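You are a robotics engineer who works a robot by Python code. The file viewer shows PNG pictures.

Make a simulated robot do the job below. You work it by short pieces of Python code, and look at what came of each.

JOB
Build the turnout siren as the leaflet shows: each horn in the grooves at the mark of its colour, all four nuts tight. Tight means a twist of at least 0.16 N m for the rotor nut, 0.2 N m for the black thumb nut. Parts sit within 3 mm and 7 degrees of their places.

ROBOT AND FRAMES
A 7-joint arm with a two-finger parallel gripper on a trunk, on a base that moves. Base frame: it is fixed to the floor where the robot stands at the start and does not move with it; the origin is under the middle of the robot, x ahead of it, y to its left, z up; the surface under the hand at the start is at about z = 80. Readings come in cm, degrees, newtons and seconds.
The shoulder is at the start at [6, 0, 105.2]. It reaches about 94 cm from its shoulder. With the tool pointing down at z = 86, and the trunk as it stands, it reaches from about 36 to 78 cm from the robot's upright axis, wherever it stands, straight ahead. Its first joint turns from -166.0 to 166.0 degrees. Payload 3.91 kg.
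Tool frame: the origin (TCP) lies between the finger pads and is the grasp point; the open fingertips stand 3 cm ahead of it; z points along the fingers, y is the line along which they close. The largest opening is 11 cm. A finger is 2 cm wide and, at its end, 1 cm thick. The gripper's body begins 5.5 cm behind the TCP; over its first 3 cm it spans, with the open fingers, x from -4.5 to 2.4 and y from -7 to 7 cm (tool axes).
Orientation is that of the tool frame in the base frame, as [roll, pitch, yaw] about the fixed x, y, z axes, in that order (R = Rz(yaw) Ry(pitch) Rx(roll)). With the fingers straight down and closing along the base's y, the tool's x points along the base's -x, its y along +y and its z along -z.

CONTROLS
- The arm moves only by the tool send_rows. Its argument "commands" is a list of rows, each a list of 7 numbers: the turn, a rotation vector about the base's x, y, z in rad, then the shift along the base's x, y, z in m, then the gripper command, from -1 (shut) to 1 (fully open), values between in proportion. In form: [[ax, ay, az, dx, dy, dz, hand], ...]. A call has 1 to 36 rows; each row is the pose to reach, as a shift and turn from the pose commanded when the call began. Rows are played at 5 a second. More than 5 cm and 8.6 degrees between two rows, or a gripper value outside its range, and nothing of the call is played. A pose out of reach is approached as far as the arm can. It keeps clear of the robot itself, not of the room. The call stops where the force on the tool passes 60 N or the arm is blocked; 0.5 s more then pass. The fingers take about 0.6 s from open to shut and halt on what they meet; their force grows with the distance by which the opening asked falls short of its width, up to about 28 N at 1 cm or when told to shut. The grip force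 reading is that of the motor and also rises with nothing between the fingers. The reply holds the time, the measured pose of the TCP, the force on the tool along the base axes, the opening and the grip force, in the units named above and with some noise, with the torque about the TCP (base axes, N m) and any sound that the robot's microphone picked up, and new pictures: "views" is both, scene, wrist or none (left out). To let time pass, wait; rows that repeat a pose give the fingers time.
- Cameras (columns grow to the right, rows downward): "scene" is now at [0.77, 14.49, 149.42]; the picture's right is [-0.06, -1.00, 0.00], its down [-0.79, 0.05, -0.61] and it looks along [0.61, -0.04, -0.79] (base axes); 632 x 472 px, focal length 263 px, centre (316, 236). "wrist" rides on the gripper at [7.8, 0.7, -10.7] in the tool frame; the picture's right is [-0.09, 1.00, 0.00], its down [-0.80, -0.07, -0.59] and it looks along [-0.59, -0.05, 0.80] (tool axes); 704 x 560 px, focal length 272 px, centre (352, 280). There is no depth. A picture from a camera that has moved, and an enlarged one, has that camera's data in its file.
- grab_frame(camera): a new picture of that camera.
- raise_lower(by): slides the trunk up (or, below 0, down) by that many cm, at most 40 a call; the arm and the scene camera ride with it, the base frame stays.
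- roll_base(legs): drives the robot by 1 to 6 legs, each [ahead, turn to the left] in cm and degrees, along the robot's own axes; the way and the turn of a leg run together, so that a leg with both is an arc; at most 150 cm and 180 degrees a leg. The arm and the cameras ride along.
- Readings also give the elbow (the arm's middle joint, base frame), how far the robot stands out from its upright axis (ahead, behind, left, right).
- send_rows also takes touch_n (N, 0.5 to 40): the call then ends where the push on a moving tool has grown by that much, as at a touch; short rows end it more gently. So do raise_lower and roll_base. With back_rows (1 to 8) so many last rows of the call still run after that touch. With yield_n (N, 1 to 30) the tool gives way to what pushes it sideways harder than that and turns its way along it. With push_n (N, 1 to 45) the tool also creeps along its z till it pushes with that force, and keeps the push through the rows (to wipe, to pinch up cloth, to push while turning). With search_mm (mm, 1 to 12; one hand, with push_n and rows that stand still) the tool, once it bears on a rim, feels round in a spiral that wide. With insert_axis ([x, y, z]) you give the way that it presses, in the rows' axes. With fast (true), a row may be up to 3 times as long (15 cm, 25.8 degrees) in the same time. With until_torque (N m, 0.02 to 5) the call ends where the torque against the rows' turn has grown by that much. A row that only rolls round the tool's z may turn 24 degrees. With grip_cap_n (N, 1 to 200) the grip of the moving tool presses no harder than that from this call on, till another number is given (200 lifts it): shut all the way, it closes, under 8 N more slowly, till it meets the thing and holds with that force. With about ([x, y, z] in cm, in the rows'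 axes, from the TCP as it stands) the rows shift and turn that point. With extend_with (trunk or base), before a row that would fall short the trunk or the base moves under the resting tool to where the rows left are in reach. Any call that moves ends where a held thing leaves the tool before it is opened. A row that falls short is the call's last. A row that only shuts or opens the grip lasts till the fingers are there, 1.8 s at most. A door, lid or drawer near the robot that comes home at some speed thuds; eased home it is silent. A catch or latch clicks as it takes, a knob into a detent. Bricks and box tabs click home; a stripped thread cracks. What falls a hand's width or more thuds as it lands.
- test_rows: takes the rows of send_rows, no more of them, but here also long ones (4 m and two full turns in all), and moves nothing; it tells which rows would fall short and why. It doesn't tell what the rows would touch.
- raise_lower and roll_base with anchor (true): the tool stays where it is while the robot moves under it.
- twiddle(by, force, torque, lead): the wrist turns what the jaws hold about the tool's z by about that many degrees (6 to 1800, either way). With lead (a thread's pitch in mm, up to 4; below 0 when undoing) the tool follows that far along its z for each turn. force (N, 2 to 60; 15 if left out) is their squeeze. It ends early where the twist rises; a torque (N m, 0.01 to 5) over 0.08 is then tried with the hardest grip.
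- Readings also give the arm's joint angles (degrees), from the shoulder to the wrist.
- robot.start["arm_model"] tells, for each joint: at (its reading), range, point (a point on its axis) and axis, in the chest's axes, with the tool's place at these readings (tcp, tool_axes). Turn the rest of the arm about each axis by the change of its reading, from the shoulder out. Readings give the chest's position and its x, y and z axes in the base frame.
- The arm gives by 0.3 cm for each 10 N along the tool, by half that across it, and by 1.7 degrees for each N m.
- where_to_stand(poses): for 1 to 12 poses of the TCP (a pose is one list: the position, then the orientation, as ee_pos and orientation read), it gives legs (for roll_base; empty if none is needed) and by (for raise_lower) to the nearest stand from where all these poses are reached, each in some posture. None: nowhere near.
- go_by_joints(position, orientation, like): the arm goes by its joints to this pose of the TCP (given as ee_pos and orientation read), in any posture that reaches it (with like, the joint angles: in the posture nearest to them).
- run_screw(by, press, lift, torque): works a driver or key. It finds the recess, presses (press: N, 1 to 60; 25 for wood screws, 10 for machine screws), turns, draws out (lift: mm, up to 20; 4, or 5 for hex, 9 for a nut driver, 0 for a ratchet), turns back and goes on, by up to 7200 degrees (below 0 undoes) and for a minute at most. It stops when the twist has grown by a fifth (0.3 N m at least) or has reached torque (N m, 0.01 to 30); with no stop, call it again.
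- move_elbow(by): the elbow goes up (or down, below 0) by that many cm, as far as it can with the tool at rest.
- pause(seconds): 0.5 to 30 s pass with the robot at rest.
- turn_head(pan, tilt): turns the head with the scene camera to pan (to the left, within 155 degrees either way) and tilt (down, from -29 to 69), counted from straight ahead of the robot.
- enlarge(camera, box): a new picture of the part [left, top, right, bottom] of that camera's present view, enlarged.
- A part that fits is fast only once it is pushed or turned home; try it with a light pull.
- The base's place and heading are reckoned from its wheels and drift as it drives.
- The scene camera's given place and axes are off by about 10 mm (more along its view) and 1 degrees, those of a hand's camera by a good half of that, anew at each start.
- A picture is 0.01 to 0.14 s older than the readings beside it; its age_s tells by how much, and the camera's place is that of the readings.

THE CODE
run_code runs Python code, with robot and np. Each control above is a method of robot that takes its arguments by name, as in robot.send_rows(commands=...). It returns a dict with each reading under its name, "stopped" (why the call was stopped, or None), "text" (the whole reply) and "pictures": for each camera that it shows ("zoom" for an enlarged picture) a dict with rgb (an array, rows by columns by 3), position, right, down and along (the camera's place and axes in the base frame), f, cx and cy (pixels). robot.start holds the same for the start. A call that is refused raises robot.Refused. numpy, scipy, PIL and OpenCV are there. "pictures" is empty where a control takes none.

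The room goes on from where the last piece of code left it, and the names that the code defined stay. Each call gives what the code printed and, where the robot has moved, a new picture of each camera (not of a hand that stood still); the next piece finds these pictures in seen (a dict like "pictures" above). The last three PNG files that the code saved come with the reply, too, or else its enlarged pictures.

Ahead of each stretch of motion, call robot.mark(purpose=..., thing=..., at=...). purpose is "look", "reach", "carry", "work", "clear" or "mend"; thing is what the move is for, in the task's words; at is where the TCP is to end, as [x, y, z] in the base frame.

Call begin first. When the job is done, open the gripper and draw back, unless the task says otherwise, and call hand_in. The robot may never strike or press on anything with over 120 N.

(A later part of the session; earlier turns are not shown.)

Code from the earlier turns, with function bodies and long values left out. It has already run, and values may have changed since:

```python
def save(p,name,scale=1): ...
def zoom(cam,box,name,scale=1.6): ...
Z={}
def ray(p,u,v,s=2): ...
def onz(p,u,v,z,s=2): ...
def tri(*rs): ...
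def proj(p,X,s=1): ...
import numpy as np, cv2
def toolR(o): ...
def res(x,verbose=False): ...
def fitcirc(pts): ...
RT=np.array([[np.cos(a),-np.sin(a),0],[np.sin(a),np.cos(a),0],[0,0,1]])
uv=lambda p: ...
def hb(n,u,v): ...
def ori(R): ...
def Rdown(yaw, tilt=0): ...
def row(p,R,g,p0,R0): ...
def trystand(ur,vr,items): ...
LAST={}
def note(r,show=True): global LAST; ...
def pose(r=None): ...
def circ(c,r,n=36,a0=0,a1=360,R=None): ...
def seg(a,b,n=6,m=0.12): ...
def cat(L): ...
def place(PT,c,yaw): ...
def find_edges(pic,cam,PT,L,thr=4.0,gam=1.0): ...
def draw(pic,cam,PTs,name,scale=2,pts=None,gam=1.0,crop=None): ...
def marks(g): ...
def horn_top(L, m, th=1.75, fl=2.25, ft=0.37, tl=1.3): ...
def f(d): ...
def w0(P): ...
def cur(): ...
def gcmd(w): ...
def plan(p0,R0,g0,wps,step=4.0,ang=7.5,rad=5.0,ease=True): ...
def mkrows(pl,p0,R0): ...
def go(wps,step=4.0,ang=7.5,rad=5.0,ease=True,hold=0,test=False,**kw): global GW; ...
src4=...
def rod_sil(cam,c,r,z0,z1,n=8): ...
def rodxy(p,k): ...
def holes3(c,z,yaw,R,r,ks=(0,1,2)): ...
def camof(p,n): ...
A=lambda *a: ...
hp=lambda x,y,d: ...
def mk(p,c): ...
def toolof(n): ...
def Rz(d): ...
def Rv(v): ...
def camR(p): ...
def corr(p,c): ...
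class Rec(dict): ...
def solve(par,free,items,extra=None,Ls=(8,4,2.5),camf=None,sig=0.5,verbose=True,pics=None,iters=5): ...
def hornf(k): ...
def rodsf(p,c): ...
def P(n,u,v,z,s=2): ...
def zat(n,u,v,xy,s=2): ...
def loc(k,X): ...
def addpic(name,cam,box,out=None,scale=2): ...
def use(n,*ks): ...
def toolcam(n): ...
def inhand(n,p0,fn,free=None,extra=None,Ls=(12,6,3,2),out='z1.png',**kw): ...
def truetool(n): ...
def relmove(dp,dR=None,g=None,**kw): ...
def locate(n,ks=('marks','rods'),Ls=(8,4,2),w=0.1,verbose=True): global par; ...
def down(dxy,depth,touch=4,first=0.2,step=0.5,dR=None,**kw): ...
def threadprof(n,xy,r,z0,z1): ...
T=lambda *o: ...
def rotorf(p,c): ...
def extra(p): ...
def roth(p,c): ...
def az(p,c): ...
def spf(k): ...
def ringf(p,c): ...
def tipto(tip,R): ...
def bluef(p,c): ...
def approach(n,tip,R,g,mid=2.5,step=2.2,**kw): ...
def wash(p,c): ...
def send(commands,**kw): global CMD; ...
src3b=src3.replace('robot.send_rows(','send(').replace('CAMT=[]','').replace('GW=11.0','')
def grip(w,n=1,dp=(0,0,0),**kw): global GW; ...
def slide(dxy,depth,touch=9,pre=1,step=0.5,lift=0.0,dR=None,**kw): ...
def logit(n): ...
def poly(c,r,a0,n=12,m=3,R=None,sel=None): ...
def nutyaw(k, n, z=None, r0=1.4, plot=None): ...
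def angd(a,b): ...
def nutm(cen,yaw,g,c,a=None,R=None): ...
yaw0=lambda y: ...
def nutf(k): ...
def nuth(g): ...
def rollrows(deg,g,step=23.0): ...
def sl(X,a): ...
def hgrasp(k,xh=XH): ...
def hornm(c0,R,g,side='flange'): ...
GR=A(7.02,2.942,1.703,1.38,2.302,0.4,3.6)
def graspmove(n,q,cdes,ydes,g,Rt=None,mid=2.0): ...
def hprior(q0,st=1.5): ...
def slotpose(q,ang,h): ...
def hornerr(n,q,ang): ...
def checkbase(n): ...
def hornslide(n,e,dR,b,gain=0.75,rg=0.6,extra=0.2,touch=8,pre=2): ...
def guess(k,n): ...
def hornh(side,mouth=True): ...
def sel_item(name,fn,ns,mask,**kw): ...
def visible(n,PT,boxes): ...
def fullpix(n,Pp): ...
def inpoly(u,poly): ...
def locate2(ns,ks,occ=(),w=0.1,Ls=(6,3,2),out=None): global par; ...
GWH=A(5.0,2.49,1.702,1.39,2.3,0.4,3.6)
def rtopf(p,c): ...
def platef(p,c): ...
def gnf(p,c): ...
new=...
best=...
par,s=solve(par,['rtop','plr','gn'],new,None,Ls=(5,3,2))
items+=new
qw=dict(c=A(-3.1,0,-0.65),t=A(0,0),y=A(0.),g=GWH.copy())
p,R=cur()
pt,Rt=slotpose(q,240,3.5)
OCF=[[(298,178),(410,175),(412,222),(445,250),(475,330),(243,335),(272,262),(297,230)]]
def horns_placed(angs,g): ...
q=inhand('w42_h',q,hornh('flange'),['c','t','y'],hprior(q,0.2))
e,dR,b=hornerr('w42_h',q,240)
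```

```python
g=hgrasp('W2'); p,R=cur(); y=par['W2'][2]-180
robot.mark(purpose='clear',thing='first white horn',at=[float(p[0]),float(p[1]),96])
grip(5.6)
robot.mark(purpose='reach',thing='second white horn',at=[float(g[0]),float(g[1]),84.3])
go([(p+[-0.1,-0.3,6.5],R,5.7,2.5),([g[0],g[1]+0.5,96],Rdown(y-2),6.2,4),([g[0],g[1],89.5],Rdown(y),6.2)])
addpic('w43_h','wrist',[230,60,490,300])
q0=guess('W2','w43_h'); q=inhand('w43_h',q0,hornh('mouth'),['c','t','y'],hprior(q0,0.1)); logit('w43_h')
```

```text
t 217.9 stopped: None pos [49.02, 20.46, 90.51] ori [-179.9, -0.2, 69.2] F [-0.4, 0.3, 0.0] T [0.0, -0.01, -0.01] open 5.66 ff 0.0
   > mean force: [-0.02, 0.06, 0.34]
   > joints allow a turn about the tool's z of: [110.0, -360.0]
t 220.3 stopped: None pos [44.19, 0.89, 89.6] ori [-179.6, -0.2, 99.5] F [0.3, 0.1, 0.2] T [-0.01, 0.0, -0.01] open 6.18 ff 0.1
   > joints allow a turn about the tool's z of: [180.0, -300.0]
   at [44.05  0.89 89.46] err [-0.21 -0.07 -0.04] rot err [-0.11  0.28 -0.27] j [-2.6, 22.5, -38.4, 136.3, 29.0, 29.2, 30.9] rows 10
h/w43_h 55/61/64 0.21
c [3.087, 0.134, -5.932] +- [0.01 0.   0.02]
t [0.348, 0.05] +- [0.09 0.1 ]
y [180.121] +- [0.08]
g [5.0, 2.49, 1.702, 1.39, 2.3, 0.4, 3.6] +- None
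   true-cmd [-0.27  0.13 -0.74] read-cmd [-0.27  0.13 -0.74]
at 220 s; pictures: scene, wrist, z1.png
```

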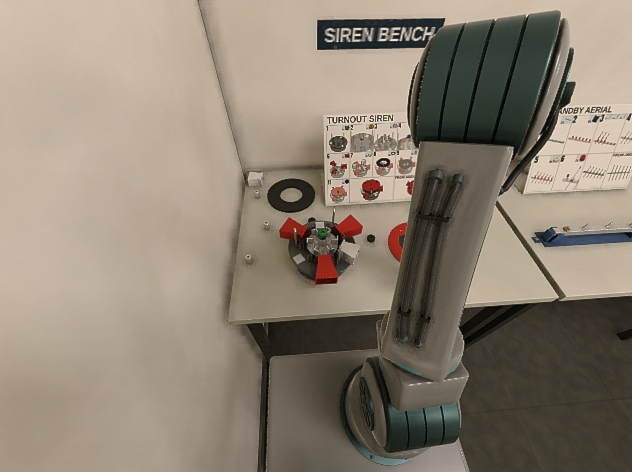

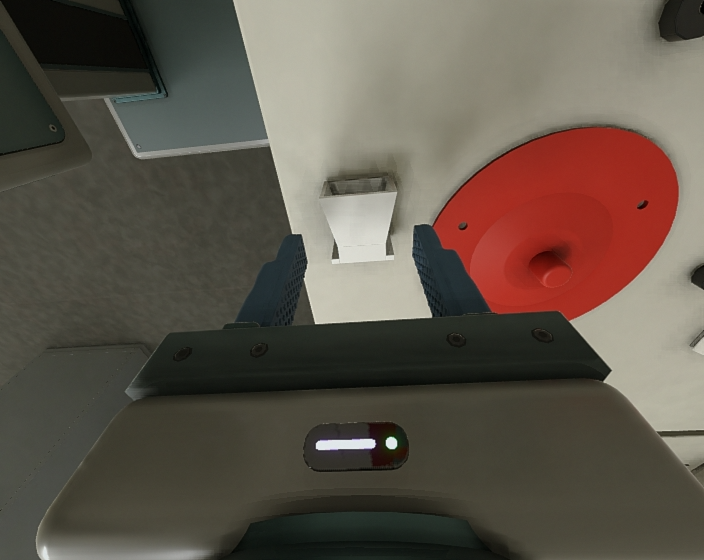

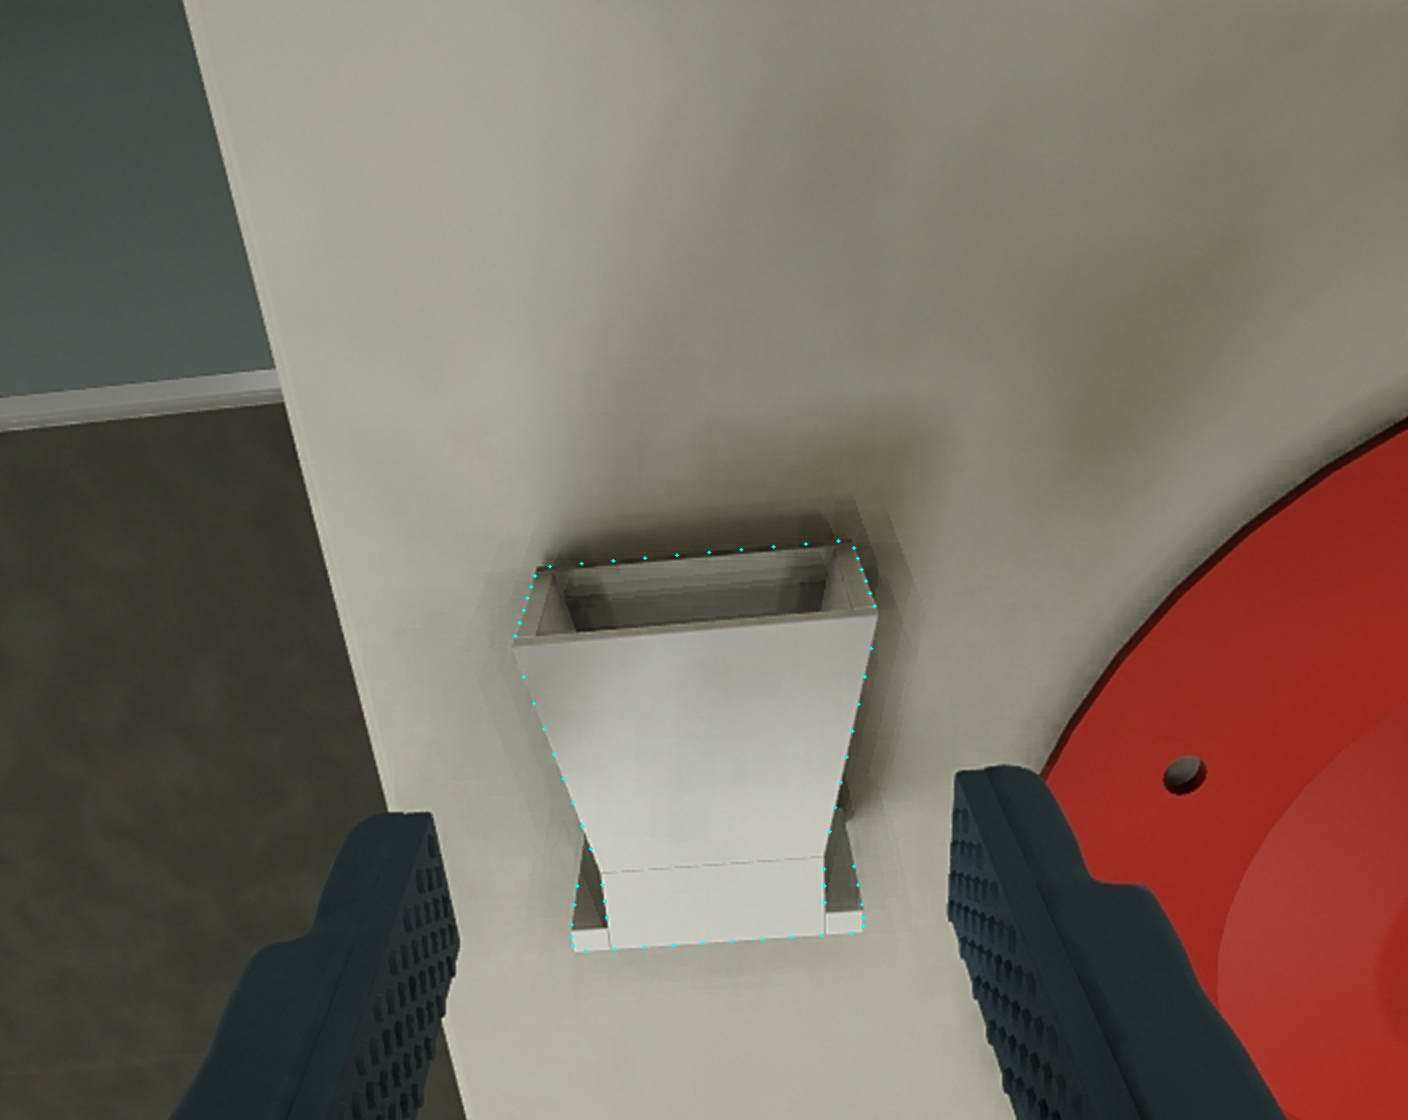

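```python
addpic('w43_t','wrist',[0,0,300,220],'z3.png',1.5)
graspmove('w43_h',dict(q,c=q['c']*[1,0.5,1]),(3.1,0,-0.7),180,5.8)
grip(0)
addpic('w44_h','wrist',[230,100,490,330])
qm=dict(c=A(3.1,0,-0.65),t=A(0,0),y=A(180.),g=GWH.copy())
q=inhand('w44_h',qm,hornh('mouth'),['c','t','y'],hprior(qm,0.4))
p,R=cur(); pt,Rt=slotpose(q,120,3.5)
robot.mark(purpose='carry',thing='second white horn into the grooves at a white mark',at=[float(v) for v in slotpose(q,120,0)[0]])
go([(p+[0,1,19],Rdown(-75),0,8),([pt[0],pt[1],102.8],Rt,0,3),(pt,Rt,0)])
addpic('w45_h','wrist',[230,100,490,330]);addpic('w45_m','wrist',[130,60,620,340]); addpic('s45','scene',[260,200,370,300])
OCM=[[(300,175),(412,168),(425,225),(445,250),(475,330),(243,335),(272,262),(295,235)]]
locate2(['w45_m','w45_h'],('rods','rtop','plate','reds','sp2','sp3','blk2','sp1','ring'),OCM,out='z2.png'); logit('w45_m')
q=inhand('w45_h',q,hornh('mouth'),['c','t','y'],hprior(q,0.4)); e,dR,b=hornerr('w45_h',q,120)
```

```text
d [ 0.03  0.01 -5.23] yaw -80.31960938711215
t 221.6 stopped: None pos [44.33, 0.87, 84.37] ori [179.8, -0.1, 100.0] F [0.0, 0.1, -0.3] T [-0.01, -0.03, -0.01] open 5.76 ff 0.1
   > joints allow a turn about the tool's z of: [180.0, -300.0]
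   at [44.35  0.79 84.39] err [ 0.27 -0.1   0.15] rot err [-0.04 -0.23  0.37] j [7.6, 29.5, -27.1, 137.0, 39.7, 20.7, 20.6] rows 5
t 222.7 stopped: None pos [44.27, 0.84, 84.38] ori [179.8, -0.1, 100.0] F [0.0, 0.1, 0.6] T [-0.02, 0.01, 0.03] open 4.46 ff 27.6
   > mean force: [-0.22, 0.11, 0.09]
   > joints allow a turn about the tool's z of: [180.0, -300.0]
h/w44_h 58/63/64 0.15
c [3.03, -0.021, -0.806] +- [0.01 0.   0.01]
t [0.005, 0.128] +- [0.14 0.18]
y [179.774] +- [0.07]
g [5.0, 2.49, 1.702, 1.39, 2.3, 0.4, 3.6] +- None
t 226.7 stopped: None pos [46.43, 35.13, 94.25] ori [-179.6, 0.0, 130.0] F [-0.2, 0.5, -1.0] T [-0.02, 0.06, -0.02] open 4.46 ff 28.2
   > joints allow a turn about the tool's z of: [150.0, -310.0]
   at [46.52 35.01 94.33] err [ 0.23 -0.05  0.21] rot err [-0.24  0.25 -0.48] j [-43.3, 19.8, -23.7, 123.5, 12.4, 39.3, 71.1] rows 17
sp2/w45_m 22/22/28 0.19; sp3/w45_m 5/5/28 0.21; ring/w45_m 21/21/63 0.08; plate/w45_m 8/10/28 0.38; plate/w45_h 7/7/28 0.38; reds/w45_m 35/39/46 0.18; reds/w45_h 11/18/46 0.13
n_w45 [ 0.02 -0.05 -0.01  0.04 -0.04 -0.07] [0.01 0.01 0.01 0.04 0.03 0.01]
   true-cmd [ 0.1   0.12 -0.39] read-cmd [ 0.12  0.08 -0.36]
h/w45_h 62/64/64 0.12
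c [3.001, -0.019, -0.779] +- [0.01 0.   0.01]
t [-0.136, 0.067] +- [0.13 0.17]
y [179.789] +- [0.07]
g [5.0, 2.49, 1.702, 1.39, 2.3, 0.4, 3.6] +- None
flange foot: radial -0.108 lateral -0.086 height 3.712 roll,pitch,yaw [ 0.56  0.04 -0.44]
at 227 s; pictures: scene, wrist, z3.png, z2.png, z1.png
```

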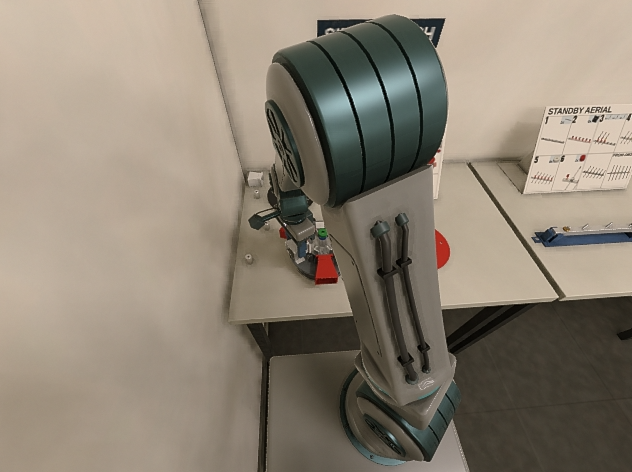

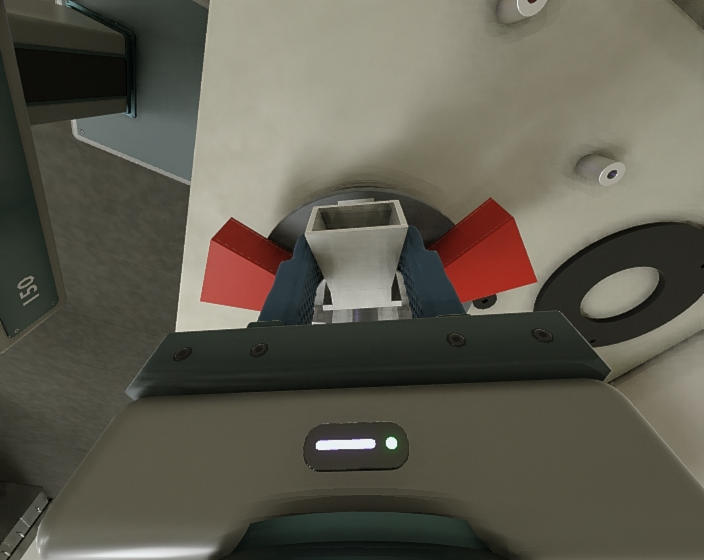

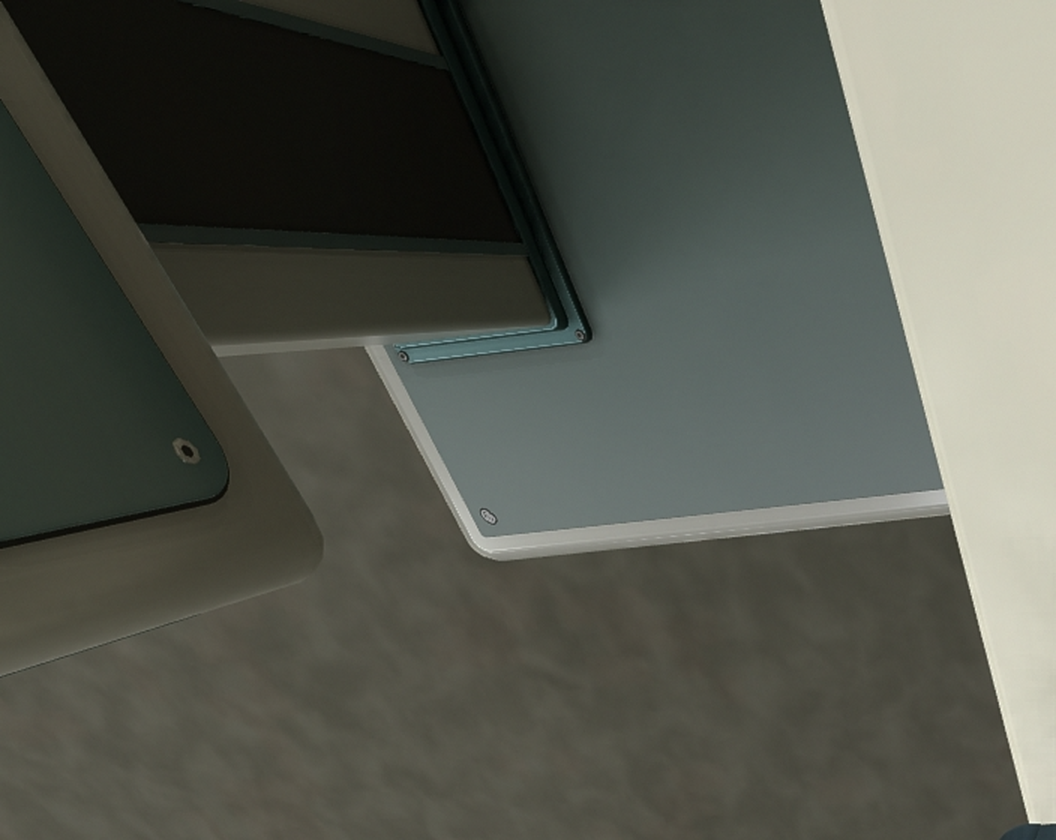

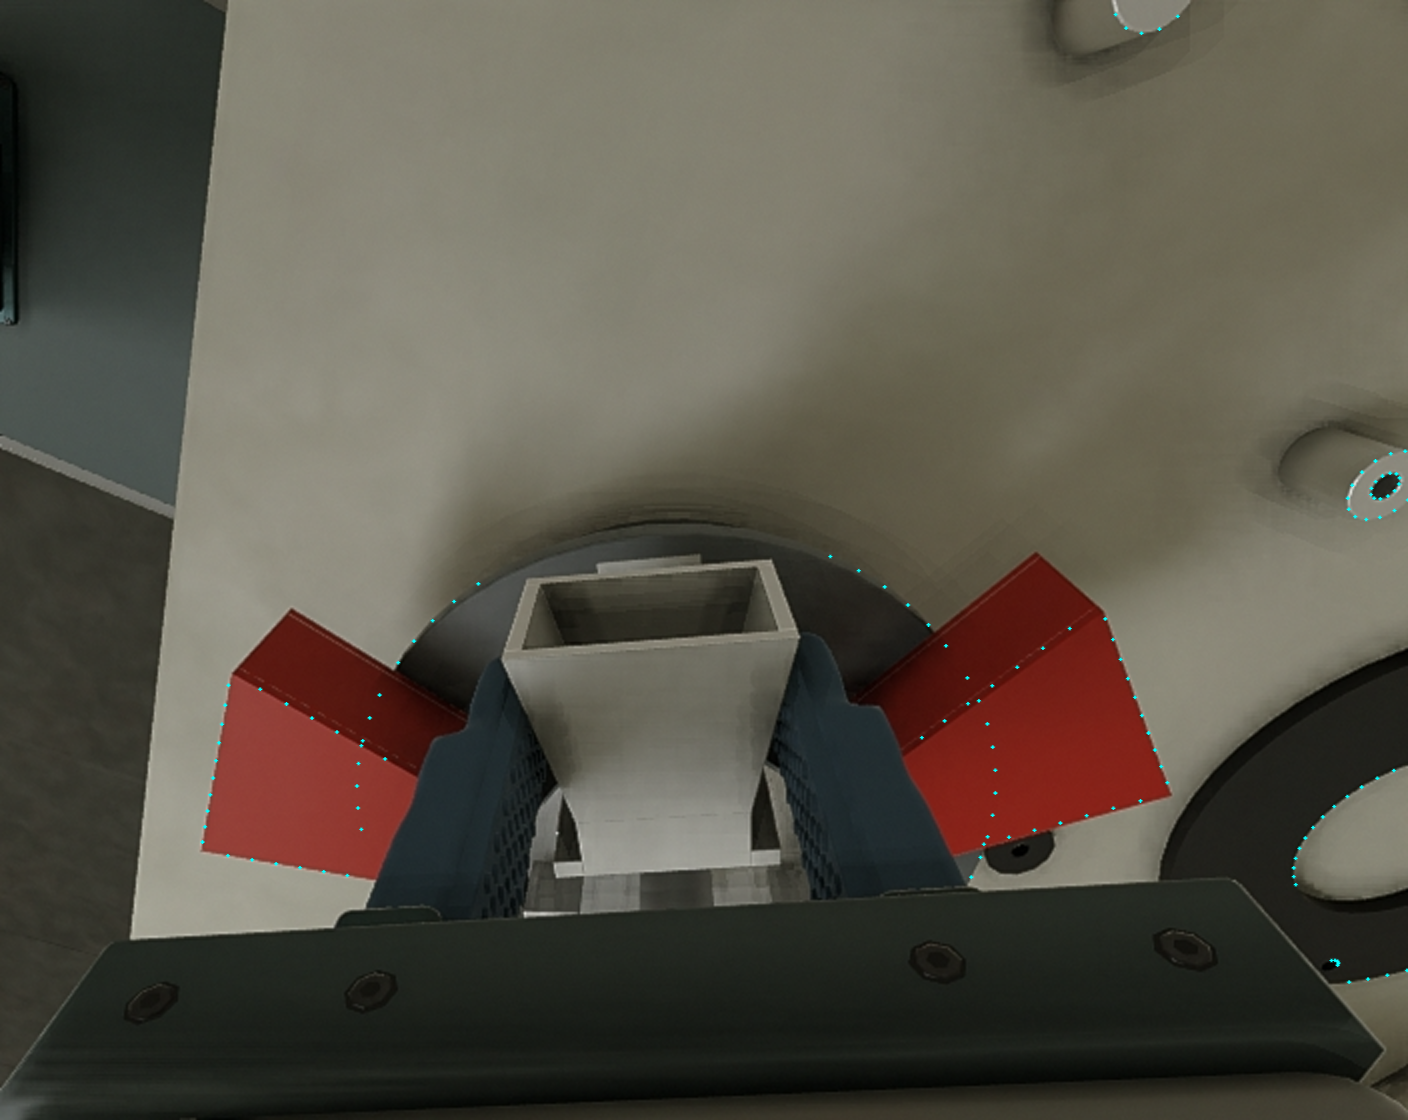

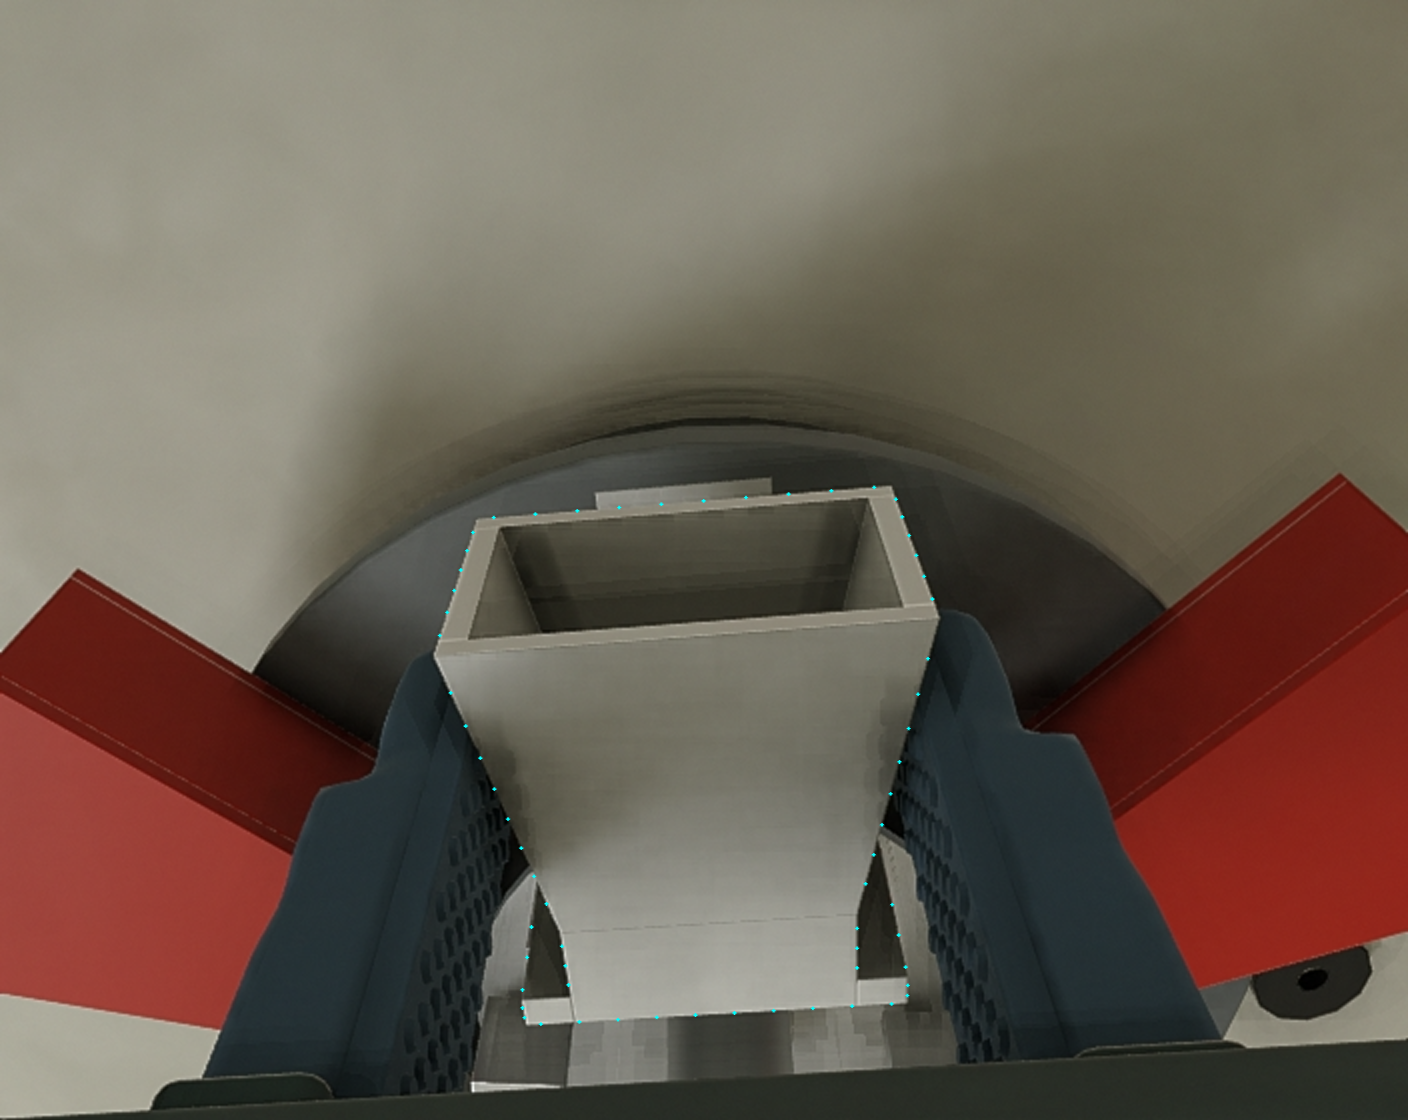

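```python
import inspect
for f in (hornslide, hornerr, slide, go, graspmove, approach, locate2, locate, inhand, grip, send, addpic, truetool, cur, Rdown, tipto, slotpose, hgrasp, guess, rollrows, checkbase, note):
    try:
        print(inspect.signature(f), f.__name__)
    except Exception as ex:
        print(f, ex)
print(e,dR,b)
print(q)
r=hornslide('w45_h',e,dR,b,gain=0.8,pre=1,extra=0.3)
```

```text
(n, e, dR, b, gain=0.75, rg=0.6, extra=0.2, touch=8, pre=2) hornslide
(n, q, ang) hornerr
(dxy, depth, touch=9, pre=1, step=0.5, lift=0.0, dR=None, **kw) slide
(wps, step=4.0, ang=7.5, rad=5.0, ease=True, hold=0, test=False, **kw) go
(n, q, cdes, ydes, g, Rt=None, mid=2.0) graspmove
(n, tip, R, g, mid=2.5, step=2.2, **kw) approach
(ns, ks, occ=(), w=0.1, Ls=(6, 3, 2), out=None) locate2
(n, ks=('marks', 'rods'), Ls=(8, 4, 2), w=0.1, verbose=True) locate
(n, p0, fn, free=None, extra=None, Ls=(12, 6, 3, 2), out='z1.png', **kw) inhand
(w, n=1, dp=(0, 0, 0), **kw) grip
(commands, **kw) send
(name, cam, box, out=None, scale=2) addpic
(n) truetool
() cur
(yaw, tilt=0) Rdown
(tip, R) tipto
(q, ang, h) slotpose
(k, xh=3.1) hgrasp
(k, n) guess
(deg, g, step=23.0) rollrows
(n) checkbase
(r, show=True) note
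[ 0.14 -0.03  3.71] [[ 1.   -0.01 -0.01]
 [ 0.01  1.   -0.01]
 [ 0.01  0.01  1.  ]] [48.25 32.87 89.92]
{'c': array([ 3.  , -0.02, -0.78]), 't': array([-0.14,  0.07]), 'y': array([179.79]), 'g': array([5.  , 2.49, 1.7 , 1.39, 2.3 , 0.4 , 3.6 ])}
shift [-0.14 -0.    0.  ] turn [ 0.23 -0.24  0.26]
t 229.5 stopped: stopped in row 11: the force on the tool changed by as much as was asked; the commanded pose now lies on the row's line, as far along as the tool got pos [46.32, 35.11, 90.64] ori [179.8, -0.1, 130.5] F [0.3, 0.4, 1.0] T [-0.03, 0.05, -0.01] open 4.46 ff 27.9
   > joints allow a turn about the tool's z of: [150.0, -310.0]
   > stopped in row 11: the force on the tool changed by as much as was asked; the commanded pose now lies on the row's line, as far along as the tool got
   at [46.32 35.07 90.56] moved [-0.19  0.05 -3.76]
at 229 s; pictures: scene, wrist
```

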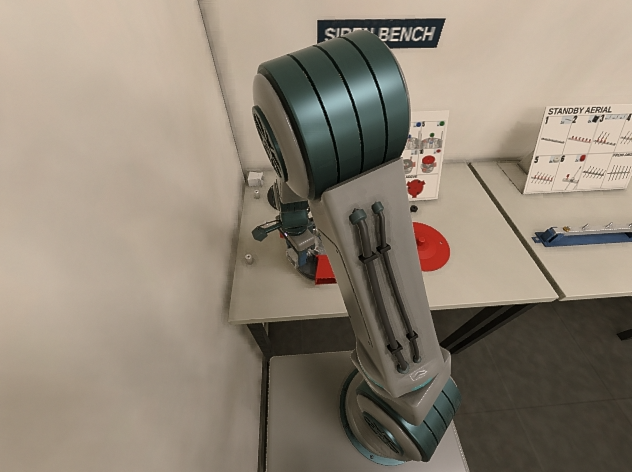

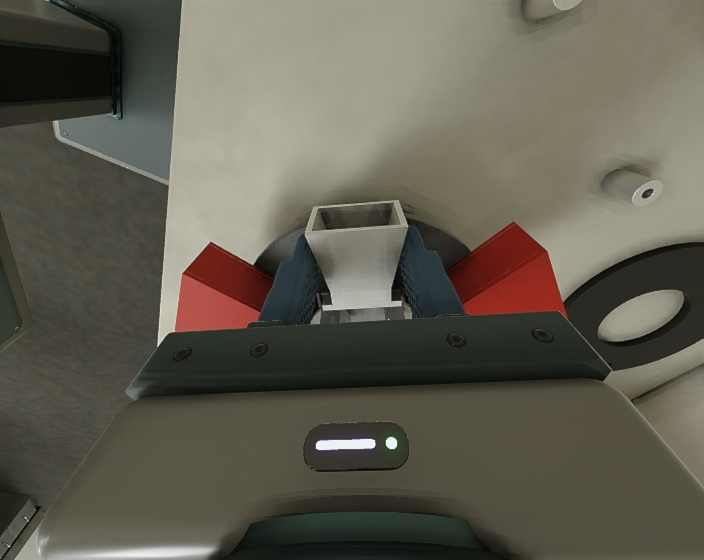

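```python
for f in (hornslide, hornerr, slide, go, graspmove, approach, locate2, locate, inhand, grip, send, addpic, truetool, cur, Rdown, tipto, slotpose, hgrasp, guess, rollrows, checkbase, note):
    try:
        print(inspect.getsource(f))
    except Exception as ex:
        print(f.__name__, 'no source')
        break
addpic('w46_h','wrist',[230,100,490,330],out='z0.png')
addpic('w46_m','wrist',[130,60,620,340])
locate2(['w46_h','w46_m'],('plate','reds','sp2','sp3','ring'),OCM)
print(type(qm), qm)
```

```text
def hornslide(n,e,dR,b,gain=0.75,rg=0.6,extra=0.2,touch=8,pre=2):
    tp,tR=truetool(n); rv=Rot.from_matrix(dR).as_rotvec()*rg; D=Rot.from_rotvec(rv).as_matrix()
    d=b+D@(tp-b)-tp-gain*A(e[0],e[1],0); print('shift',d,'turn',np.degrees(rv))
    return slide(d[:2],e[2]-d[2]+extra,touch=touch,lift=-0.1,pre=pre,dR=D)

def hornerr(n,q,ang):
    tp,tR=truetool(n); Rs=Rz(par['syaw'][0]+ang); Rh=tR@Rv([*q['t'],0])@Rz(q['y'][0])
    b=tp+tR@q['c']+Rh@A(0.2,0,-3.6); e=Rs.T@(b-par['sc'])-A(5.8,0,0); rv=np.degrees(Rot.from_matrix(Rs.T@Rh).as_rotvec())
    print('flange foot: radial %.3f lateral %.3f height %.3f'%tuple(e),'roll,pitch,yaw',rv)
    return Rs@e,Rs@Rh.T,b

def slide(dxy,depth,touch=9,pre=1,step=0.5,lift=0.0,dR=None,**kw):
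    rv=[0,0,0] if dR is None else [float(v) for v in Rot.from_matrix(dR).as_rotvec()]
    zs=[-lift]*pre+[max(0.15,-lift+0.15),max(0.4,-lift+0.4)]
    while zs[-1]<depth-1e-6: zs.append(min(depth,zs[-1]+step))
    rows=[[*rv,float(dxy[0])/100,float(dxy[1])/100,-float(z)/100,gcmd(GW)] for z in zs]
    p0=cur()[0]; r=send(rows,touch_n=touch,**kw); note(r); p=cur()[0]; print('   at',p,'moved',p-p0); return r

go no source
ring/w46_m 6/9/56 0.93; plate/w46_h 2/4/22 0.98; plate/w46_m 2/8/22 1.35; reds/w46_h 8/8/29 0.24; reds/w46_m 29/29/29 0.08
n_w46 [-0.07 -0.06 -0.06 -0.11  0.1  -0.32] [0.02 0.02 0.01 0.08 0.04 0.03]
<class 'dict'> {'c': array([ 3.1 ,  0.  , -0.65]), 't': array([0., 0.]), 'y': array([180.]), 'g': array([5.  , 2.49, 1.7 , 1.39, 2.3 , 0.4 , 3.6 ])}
at 229 s; pictures: z0.png
```

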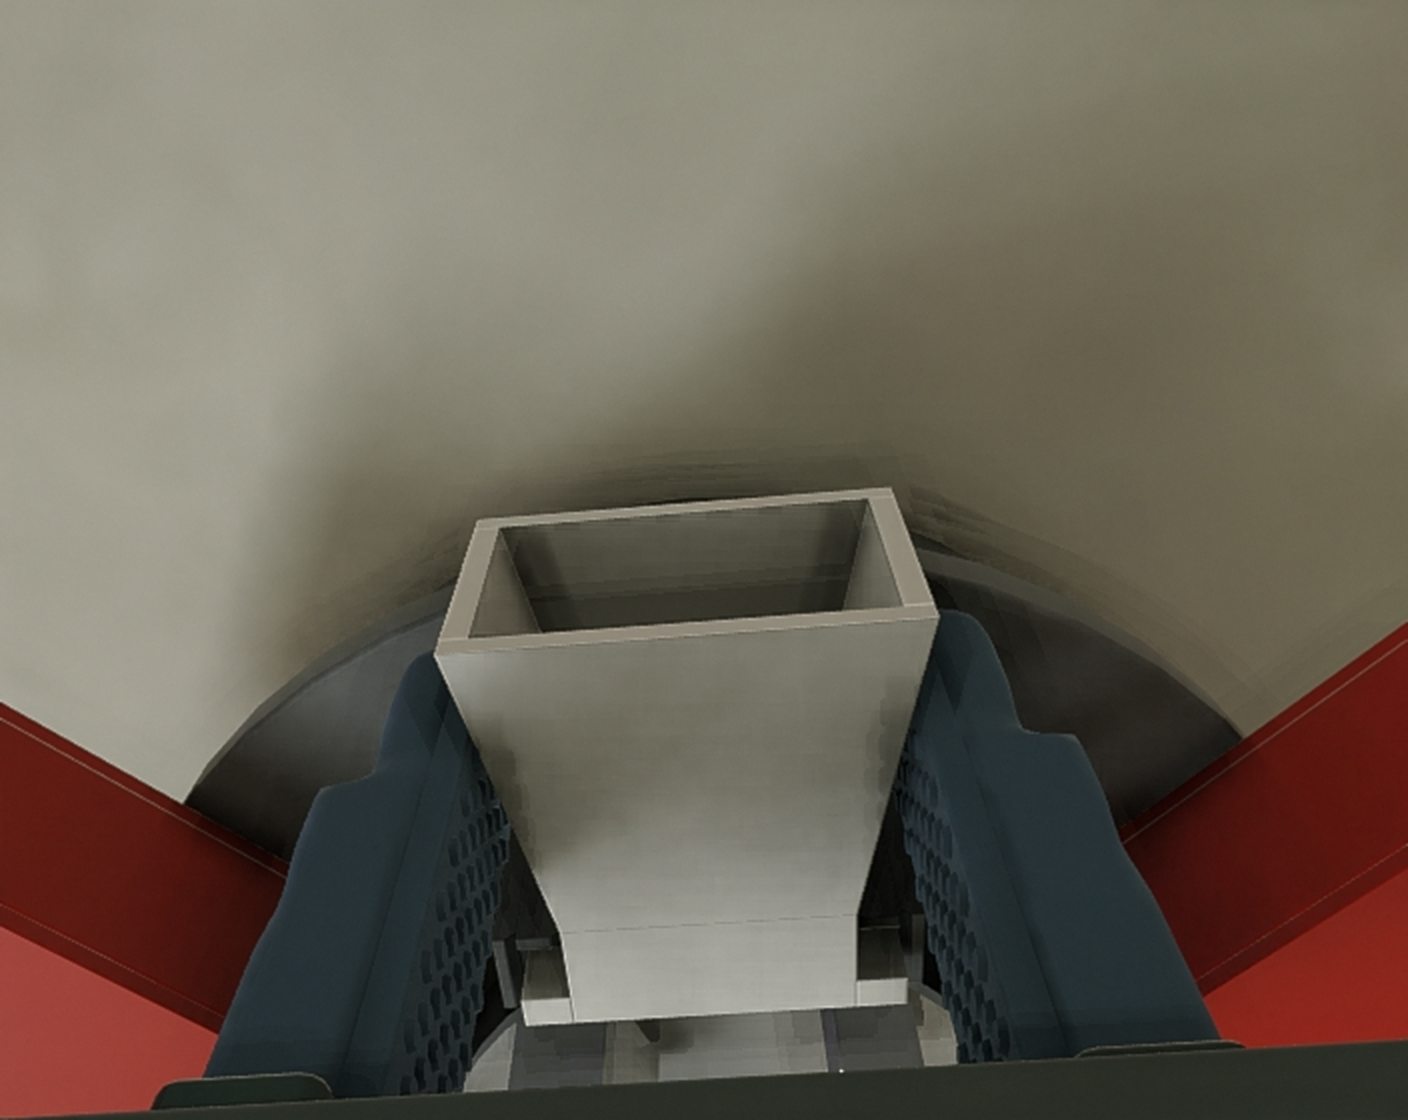

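```python
q=inhand('w46_h',q,hornh('mouth'),['c','t','y'],hprior(q),Ls=(6,3,2))
hornerr('w46_h',q,120)
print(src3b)
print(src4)
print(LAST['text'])
```

```text
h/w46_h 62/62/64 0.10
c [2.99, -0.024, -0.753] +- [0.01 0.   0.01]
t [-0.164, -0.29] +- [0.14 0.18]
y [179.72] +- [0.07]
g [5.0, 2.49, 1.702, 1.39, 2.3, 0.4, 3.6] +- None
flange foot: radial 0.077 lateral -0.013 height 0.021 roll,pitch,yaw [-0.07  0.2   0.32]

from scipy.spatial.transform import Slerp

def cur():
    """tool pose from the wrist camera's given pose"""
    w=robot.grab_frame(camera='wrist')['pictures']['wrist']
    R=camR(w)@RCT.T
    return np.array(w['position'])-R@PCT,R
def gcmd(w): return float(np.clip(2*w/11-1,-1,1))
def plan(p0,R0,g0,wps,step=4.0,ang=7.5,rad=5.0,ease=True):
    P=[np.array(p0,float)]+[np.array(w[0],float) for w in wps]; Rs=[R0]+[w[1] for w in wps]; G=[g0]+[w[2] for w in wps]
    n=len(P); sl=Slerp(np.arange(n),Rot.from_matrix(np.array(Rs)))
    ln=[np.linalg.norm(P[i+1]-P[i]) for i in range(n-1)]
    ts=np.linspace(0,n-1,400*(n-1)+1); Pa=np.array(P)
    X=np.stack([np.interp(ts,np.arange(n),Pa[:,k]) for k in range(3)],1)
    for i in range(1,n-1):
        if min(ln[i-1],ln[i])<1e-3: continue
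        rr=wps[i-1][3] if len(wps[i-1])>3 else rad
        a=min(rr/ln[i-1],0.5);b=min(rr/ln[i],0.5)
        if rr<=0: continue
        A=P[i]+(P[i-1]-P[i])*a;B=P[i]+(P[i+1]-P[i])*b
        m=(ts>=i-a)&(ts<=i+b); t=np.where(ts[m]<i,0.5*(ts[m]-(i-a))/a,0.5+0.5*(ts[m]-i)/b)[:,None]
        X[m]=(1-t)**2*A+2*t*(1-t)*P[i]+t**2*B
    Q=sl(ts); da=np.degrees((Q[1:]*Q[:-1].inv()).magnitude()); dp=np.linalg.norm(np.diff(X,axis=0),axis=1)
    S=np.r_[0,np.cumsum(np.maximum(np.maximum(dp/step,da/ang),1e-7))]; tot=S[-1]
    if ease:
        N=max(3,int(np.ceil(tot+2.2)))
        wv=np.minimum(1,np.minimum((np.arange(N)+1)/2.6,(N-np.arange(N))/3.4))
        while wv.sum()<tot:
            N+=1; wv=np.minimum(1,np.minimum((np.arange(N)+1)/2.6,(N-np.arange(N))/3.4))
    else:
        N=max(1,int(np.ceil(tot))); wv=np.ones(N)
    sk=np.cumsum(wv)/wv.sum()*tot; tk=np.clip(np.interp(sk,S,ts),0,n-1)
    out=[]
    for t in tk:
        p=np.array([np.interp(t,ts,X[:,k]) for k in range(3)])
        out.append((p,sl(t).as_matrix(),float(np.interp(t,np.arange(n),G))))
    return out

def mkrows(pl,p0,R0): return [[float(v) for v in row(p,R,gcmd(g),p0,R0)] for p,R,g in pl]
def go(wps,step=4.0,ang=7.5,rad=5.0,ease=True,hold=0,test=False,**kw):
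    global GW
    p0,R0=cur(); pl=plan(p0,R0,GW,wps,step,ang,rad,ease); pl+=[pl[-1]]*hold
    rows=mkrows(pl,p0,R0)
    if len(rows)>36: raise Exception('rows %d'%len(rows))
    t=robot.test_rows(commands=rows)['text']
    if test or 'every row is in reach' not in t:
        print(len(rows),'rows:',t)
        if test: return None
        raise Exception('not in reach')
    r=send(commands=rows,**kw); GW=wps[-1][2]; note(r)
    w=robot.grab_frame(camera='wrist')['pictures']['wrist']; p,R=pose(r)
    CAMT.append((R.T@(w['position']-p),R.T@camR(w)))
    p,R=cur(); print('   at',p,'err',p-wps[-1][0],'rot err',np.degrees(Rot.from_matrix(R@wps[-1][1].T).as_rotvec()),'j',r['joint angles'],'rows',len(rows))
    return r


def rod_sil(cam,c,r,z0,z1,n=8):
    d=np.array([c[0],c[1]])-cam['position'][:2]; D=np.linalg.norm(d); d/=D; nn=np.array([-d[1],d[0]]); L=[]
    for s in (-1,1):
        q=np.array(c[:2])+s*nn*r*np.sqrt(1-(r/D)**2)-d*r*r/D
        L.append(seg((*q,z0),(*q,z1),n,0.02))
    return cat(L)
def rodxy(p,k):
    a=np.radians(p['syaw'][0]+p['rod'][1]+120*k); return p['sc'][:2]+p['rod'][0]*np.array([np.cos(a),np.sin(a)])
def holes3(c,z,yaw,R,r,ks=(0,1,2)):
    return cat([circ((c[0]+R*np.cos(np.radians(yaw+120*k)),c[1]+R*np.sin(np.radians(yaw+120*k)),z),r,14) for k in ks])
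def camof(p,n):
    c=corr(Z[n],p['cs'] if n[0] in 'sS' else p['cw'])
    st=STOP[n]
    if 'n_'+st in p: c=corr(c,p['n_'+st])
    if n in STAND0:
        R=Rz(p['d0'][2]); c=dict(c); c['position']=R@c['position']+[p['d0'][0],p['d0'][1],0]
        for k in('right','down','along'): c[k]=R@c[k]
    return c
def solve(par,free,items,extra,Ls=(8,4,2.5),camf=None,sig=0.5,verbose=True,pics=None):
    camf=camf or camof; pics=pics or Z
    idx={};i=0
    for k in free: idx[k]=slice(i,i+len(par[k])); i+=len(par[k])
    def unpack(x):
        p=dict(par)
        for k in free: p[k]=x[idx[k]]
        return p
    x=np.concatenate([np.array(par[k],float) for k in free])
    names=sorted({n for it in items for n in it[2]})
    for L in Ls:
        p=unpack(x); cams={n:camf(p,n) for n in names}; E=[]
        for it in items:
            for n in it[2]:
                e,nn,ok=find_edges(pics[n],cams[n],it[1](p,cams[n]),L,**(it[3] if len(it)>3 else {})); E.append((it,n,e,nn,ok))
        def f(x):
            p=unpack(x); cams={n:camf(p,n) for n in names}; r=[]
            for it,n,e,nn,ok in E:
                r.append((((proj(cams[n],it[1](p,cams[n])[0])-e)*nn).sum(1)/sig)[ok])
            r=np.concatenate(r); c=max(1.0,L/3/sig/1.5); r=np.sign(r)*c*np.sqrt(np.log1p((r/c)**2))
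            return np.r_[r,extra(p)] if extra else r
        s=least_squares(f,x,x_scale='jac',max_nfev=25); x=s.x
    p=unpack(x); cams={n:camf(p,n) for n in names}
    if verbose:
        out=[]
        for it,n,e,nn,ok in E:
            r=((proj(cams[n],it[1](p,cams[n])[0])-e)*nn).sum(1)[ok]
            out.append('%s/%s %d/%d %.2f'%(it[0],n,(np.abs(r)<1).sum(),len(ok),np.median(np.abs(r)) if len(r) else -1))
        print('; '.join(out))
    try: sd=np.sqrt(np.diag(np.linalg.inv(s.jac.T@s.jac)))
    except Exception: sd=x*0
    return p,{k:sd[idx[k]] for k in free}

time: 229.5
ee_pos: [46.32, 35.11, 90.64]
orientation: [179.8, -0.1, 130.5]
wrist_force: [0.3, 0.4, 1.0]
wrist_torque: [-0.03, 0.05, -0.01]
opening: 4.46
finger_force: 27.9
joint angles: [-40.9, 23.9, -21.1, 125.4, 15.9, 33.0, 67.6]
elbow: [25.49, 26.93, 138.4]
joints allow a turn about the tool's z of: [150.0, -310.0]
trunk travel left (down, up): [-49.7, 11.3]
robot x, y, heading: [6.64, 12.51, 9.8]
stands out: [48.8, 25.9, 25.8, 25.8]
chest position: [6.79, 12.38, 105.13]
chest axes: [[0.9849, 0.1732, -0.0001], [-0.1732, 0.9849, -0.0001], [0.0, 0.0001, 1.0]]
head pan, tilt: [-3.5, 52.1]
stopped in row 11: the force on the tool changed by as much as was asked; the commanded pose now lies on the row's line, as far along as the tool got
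at 229 s; pictures: z1.png
```

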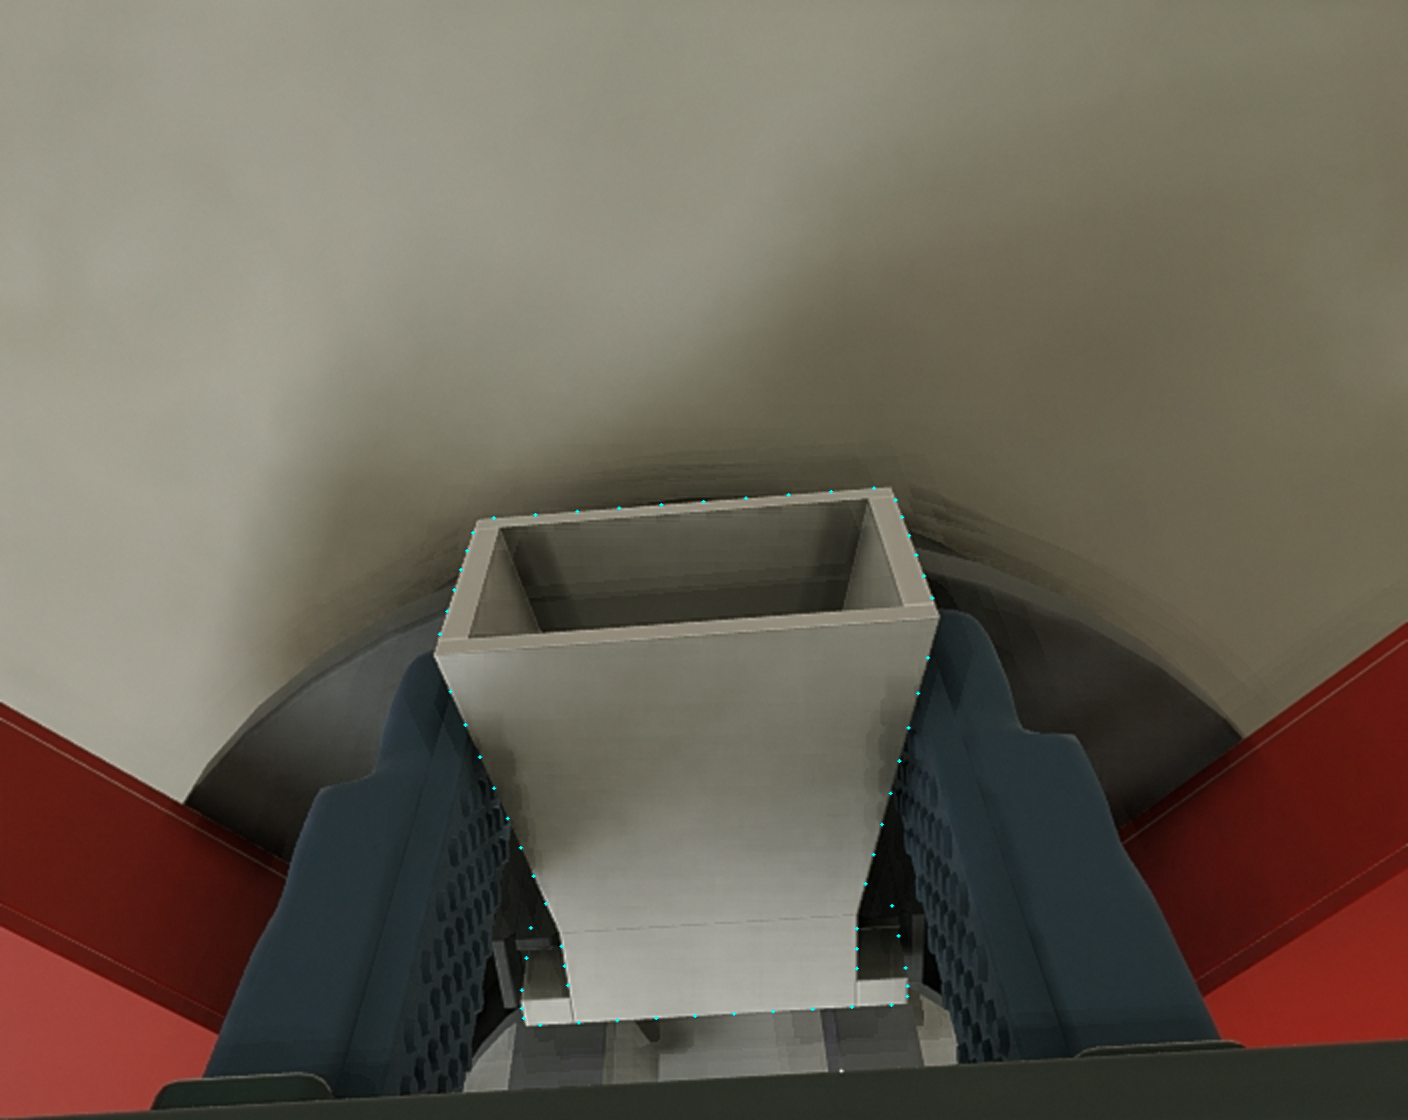

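```python
print(RT, uv(np.array([6.64,12.51,0])))
def tst(pos,R,du=0,dz=0,via=None):
    hd=np.radians(9.85); sh=A(du*np.cos(hd),du*np.sin(hd),dz)
    p0,R0=cur(); wps=[(p0+A(0,0,10),R0,5.6)]+([(v[0]-sh,v[1],5.6) for v in via] if via else [])+[(np.array(pos)-sh+A(0,0,10),R,5.6),(np.array(pos)-sh,R,5.6)]
    rows=mkrows(plan(p0,R0,5.6,wps,8,15,3,False),p0,R0)
    t=robot.test_rows(commands=rows)['text']; return t
g3=hgrasp('W3',3.4); print(g3,uv(np.array([*g3,0])))
for du in (10,11,12,13):
    for dz in (0,6):
        R=Rdown(95.15,6); print(du,dz,tst(tipto(A(*g3,81.3),R),R,du,dz)[:260].replace('\n',' | '))
z=robot.enlarge(camera='scene',box=[200,280,560,472])['pictures']['zoom']; save(z,'z0.png',1)
```

```text
[[ 0.98 -0.17  0.  ]
 [ 0.17  0.98  0.  ]
 [ 0.    0.    1.  ]] [ 8.71 11.17  0.  ]
[84.07 58.04] [92.87 42.56  0.  ]
10 0 would fall short: row 11, 12 (row 11: the arm is stretched; short by 0.9 cm and 3.0 degrees; no clear posture reaches the last pose from here; it does with the base 10.0 cm ahead and 0.0 to the left; it does with the tool turned by [3.0, -30.0, -3.0] degrees a
10 6 would fall short: row 11, 12 (row 11: the arm is stretched; short by 0.4 cm and 1.0 degrees; no clear posture reaches the last pose from here; it does with the base 10.0 cm ahead and 0.0 to the left; it does with the tool turned by [3.0, -30.0, -3.0] degrees a
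11 0 every row is in reach
11 6 every row is in reach
12 0 every row is in reach
12 6 every row is in reach
13 0 every row is in reach
13 6 every row is in reach
at 229 s; pictures: scene, wrist, z0.png
```

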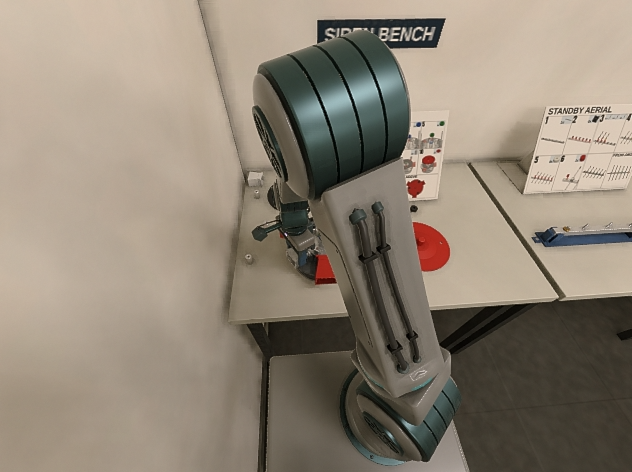

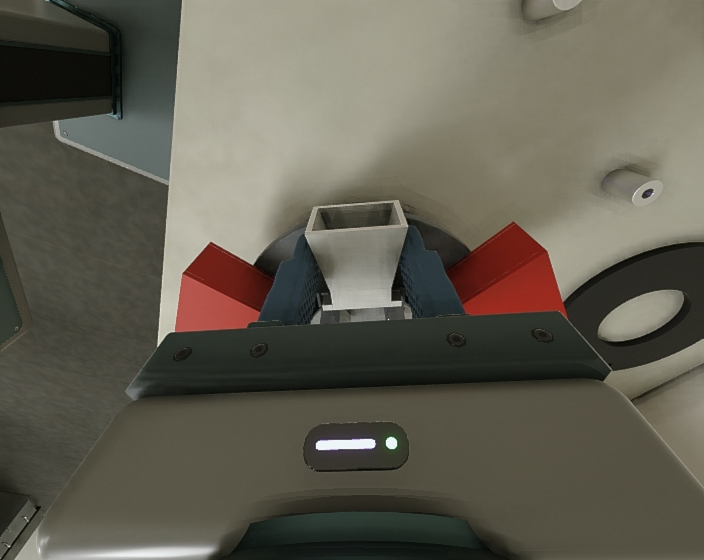

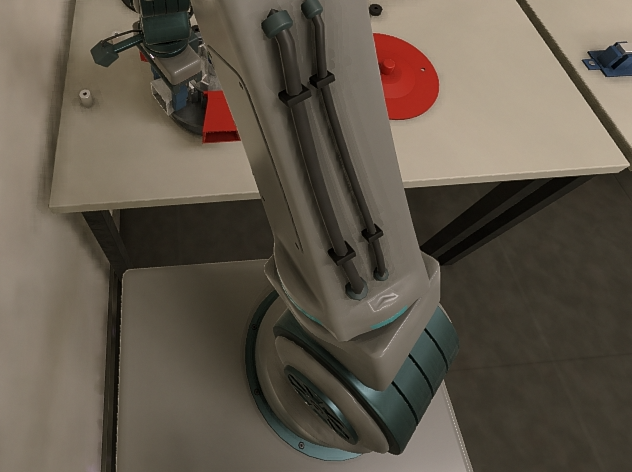

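```python
addpic('s46_a','scene',[220,290,400,420],out='z0.png',scale=2)
c=camof(par,'s46_a')
print(c['position'],c['f'],Z['s46_a']['rgb'].shape)
# reach for later steps
for du in (0,2,4,6):
    out=[]
    for nm,xy,tipz,R in (('sp1',par['sp1'][:2],81.0,Rdown(100,6)),('sp3',par['sp3'][:2],81.0,Rdown(100,6)),('rodA',rodxy(par,2),91.5,Rdown(10)),('rodA100',rodxy(par,2),94.2,Rdown(100)),('blk1',par['blk1'][:2],80.4,Rdown(7))):
        t=tst(tipto(A(*xy,tipz),R),R,du,0); out.append(nm+':'+('ok' if 'every row' in t else t[:110]))
    print(du,out)
```

```text
[  6.31  26.07 148.93] 923.7 (472, 632, 3)
0 ['sp1:would fall short: row 12, 13 (row 12: the arm is stretched; short by 2.5 cm and 7.0 degrees; no clear posture ', 'sp3:ok', 'rodA:ok', 'rodA100:ok', 'blk1:ok']
2 ['sp1:ok', 'sp3:ok', 'rodA:ok', 'rodA100:ok', 'blk1:ok']
4 ['sp1:ok', 'sp3:ok', 'rodA:ok', 'rodA100:ok', 'blk1:ok']
6 ['sp1:ok', 'sp3:ok', 'rodA:ok', 'rodA100:ok', 'blk1:ok']
at 229 s; pictures: scene, wrist, z0.png
```

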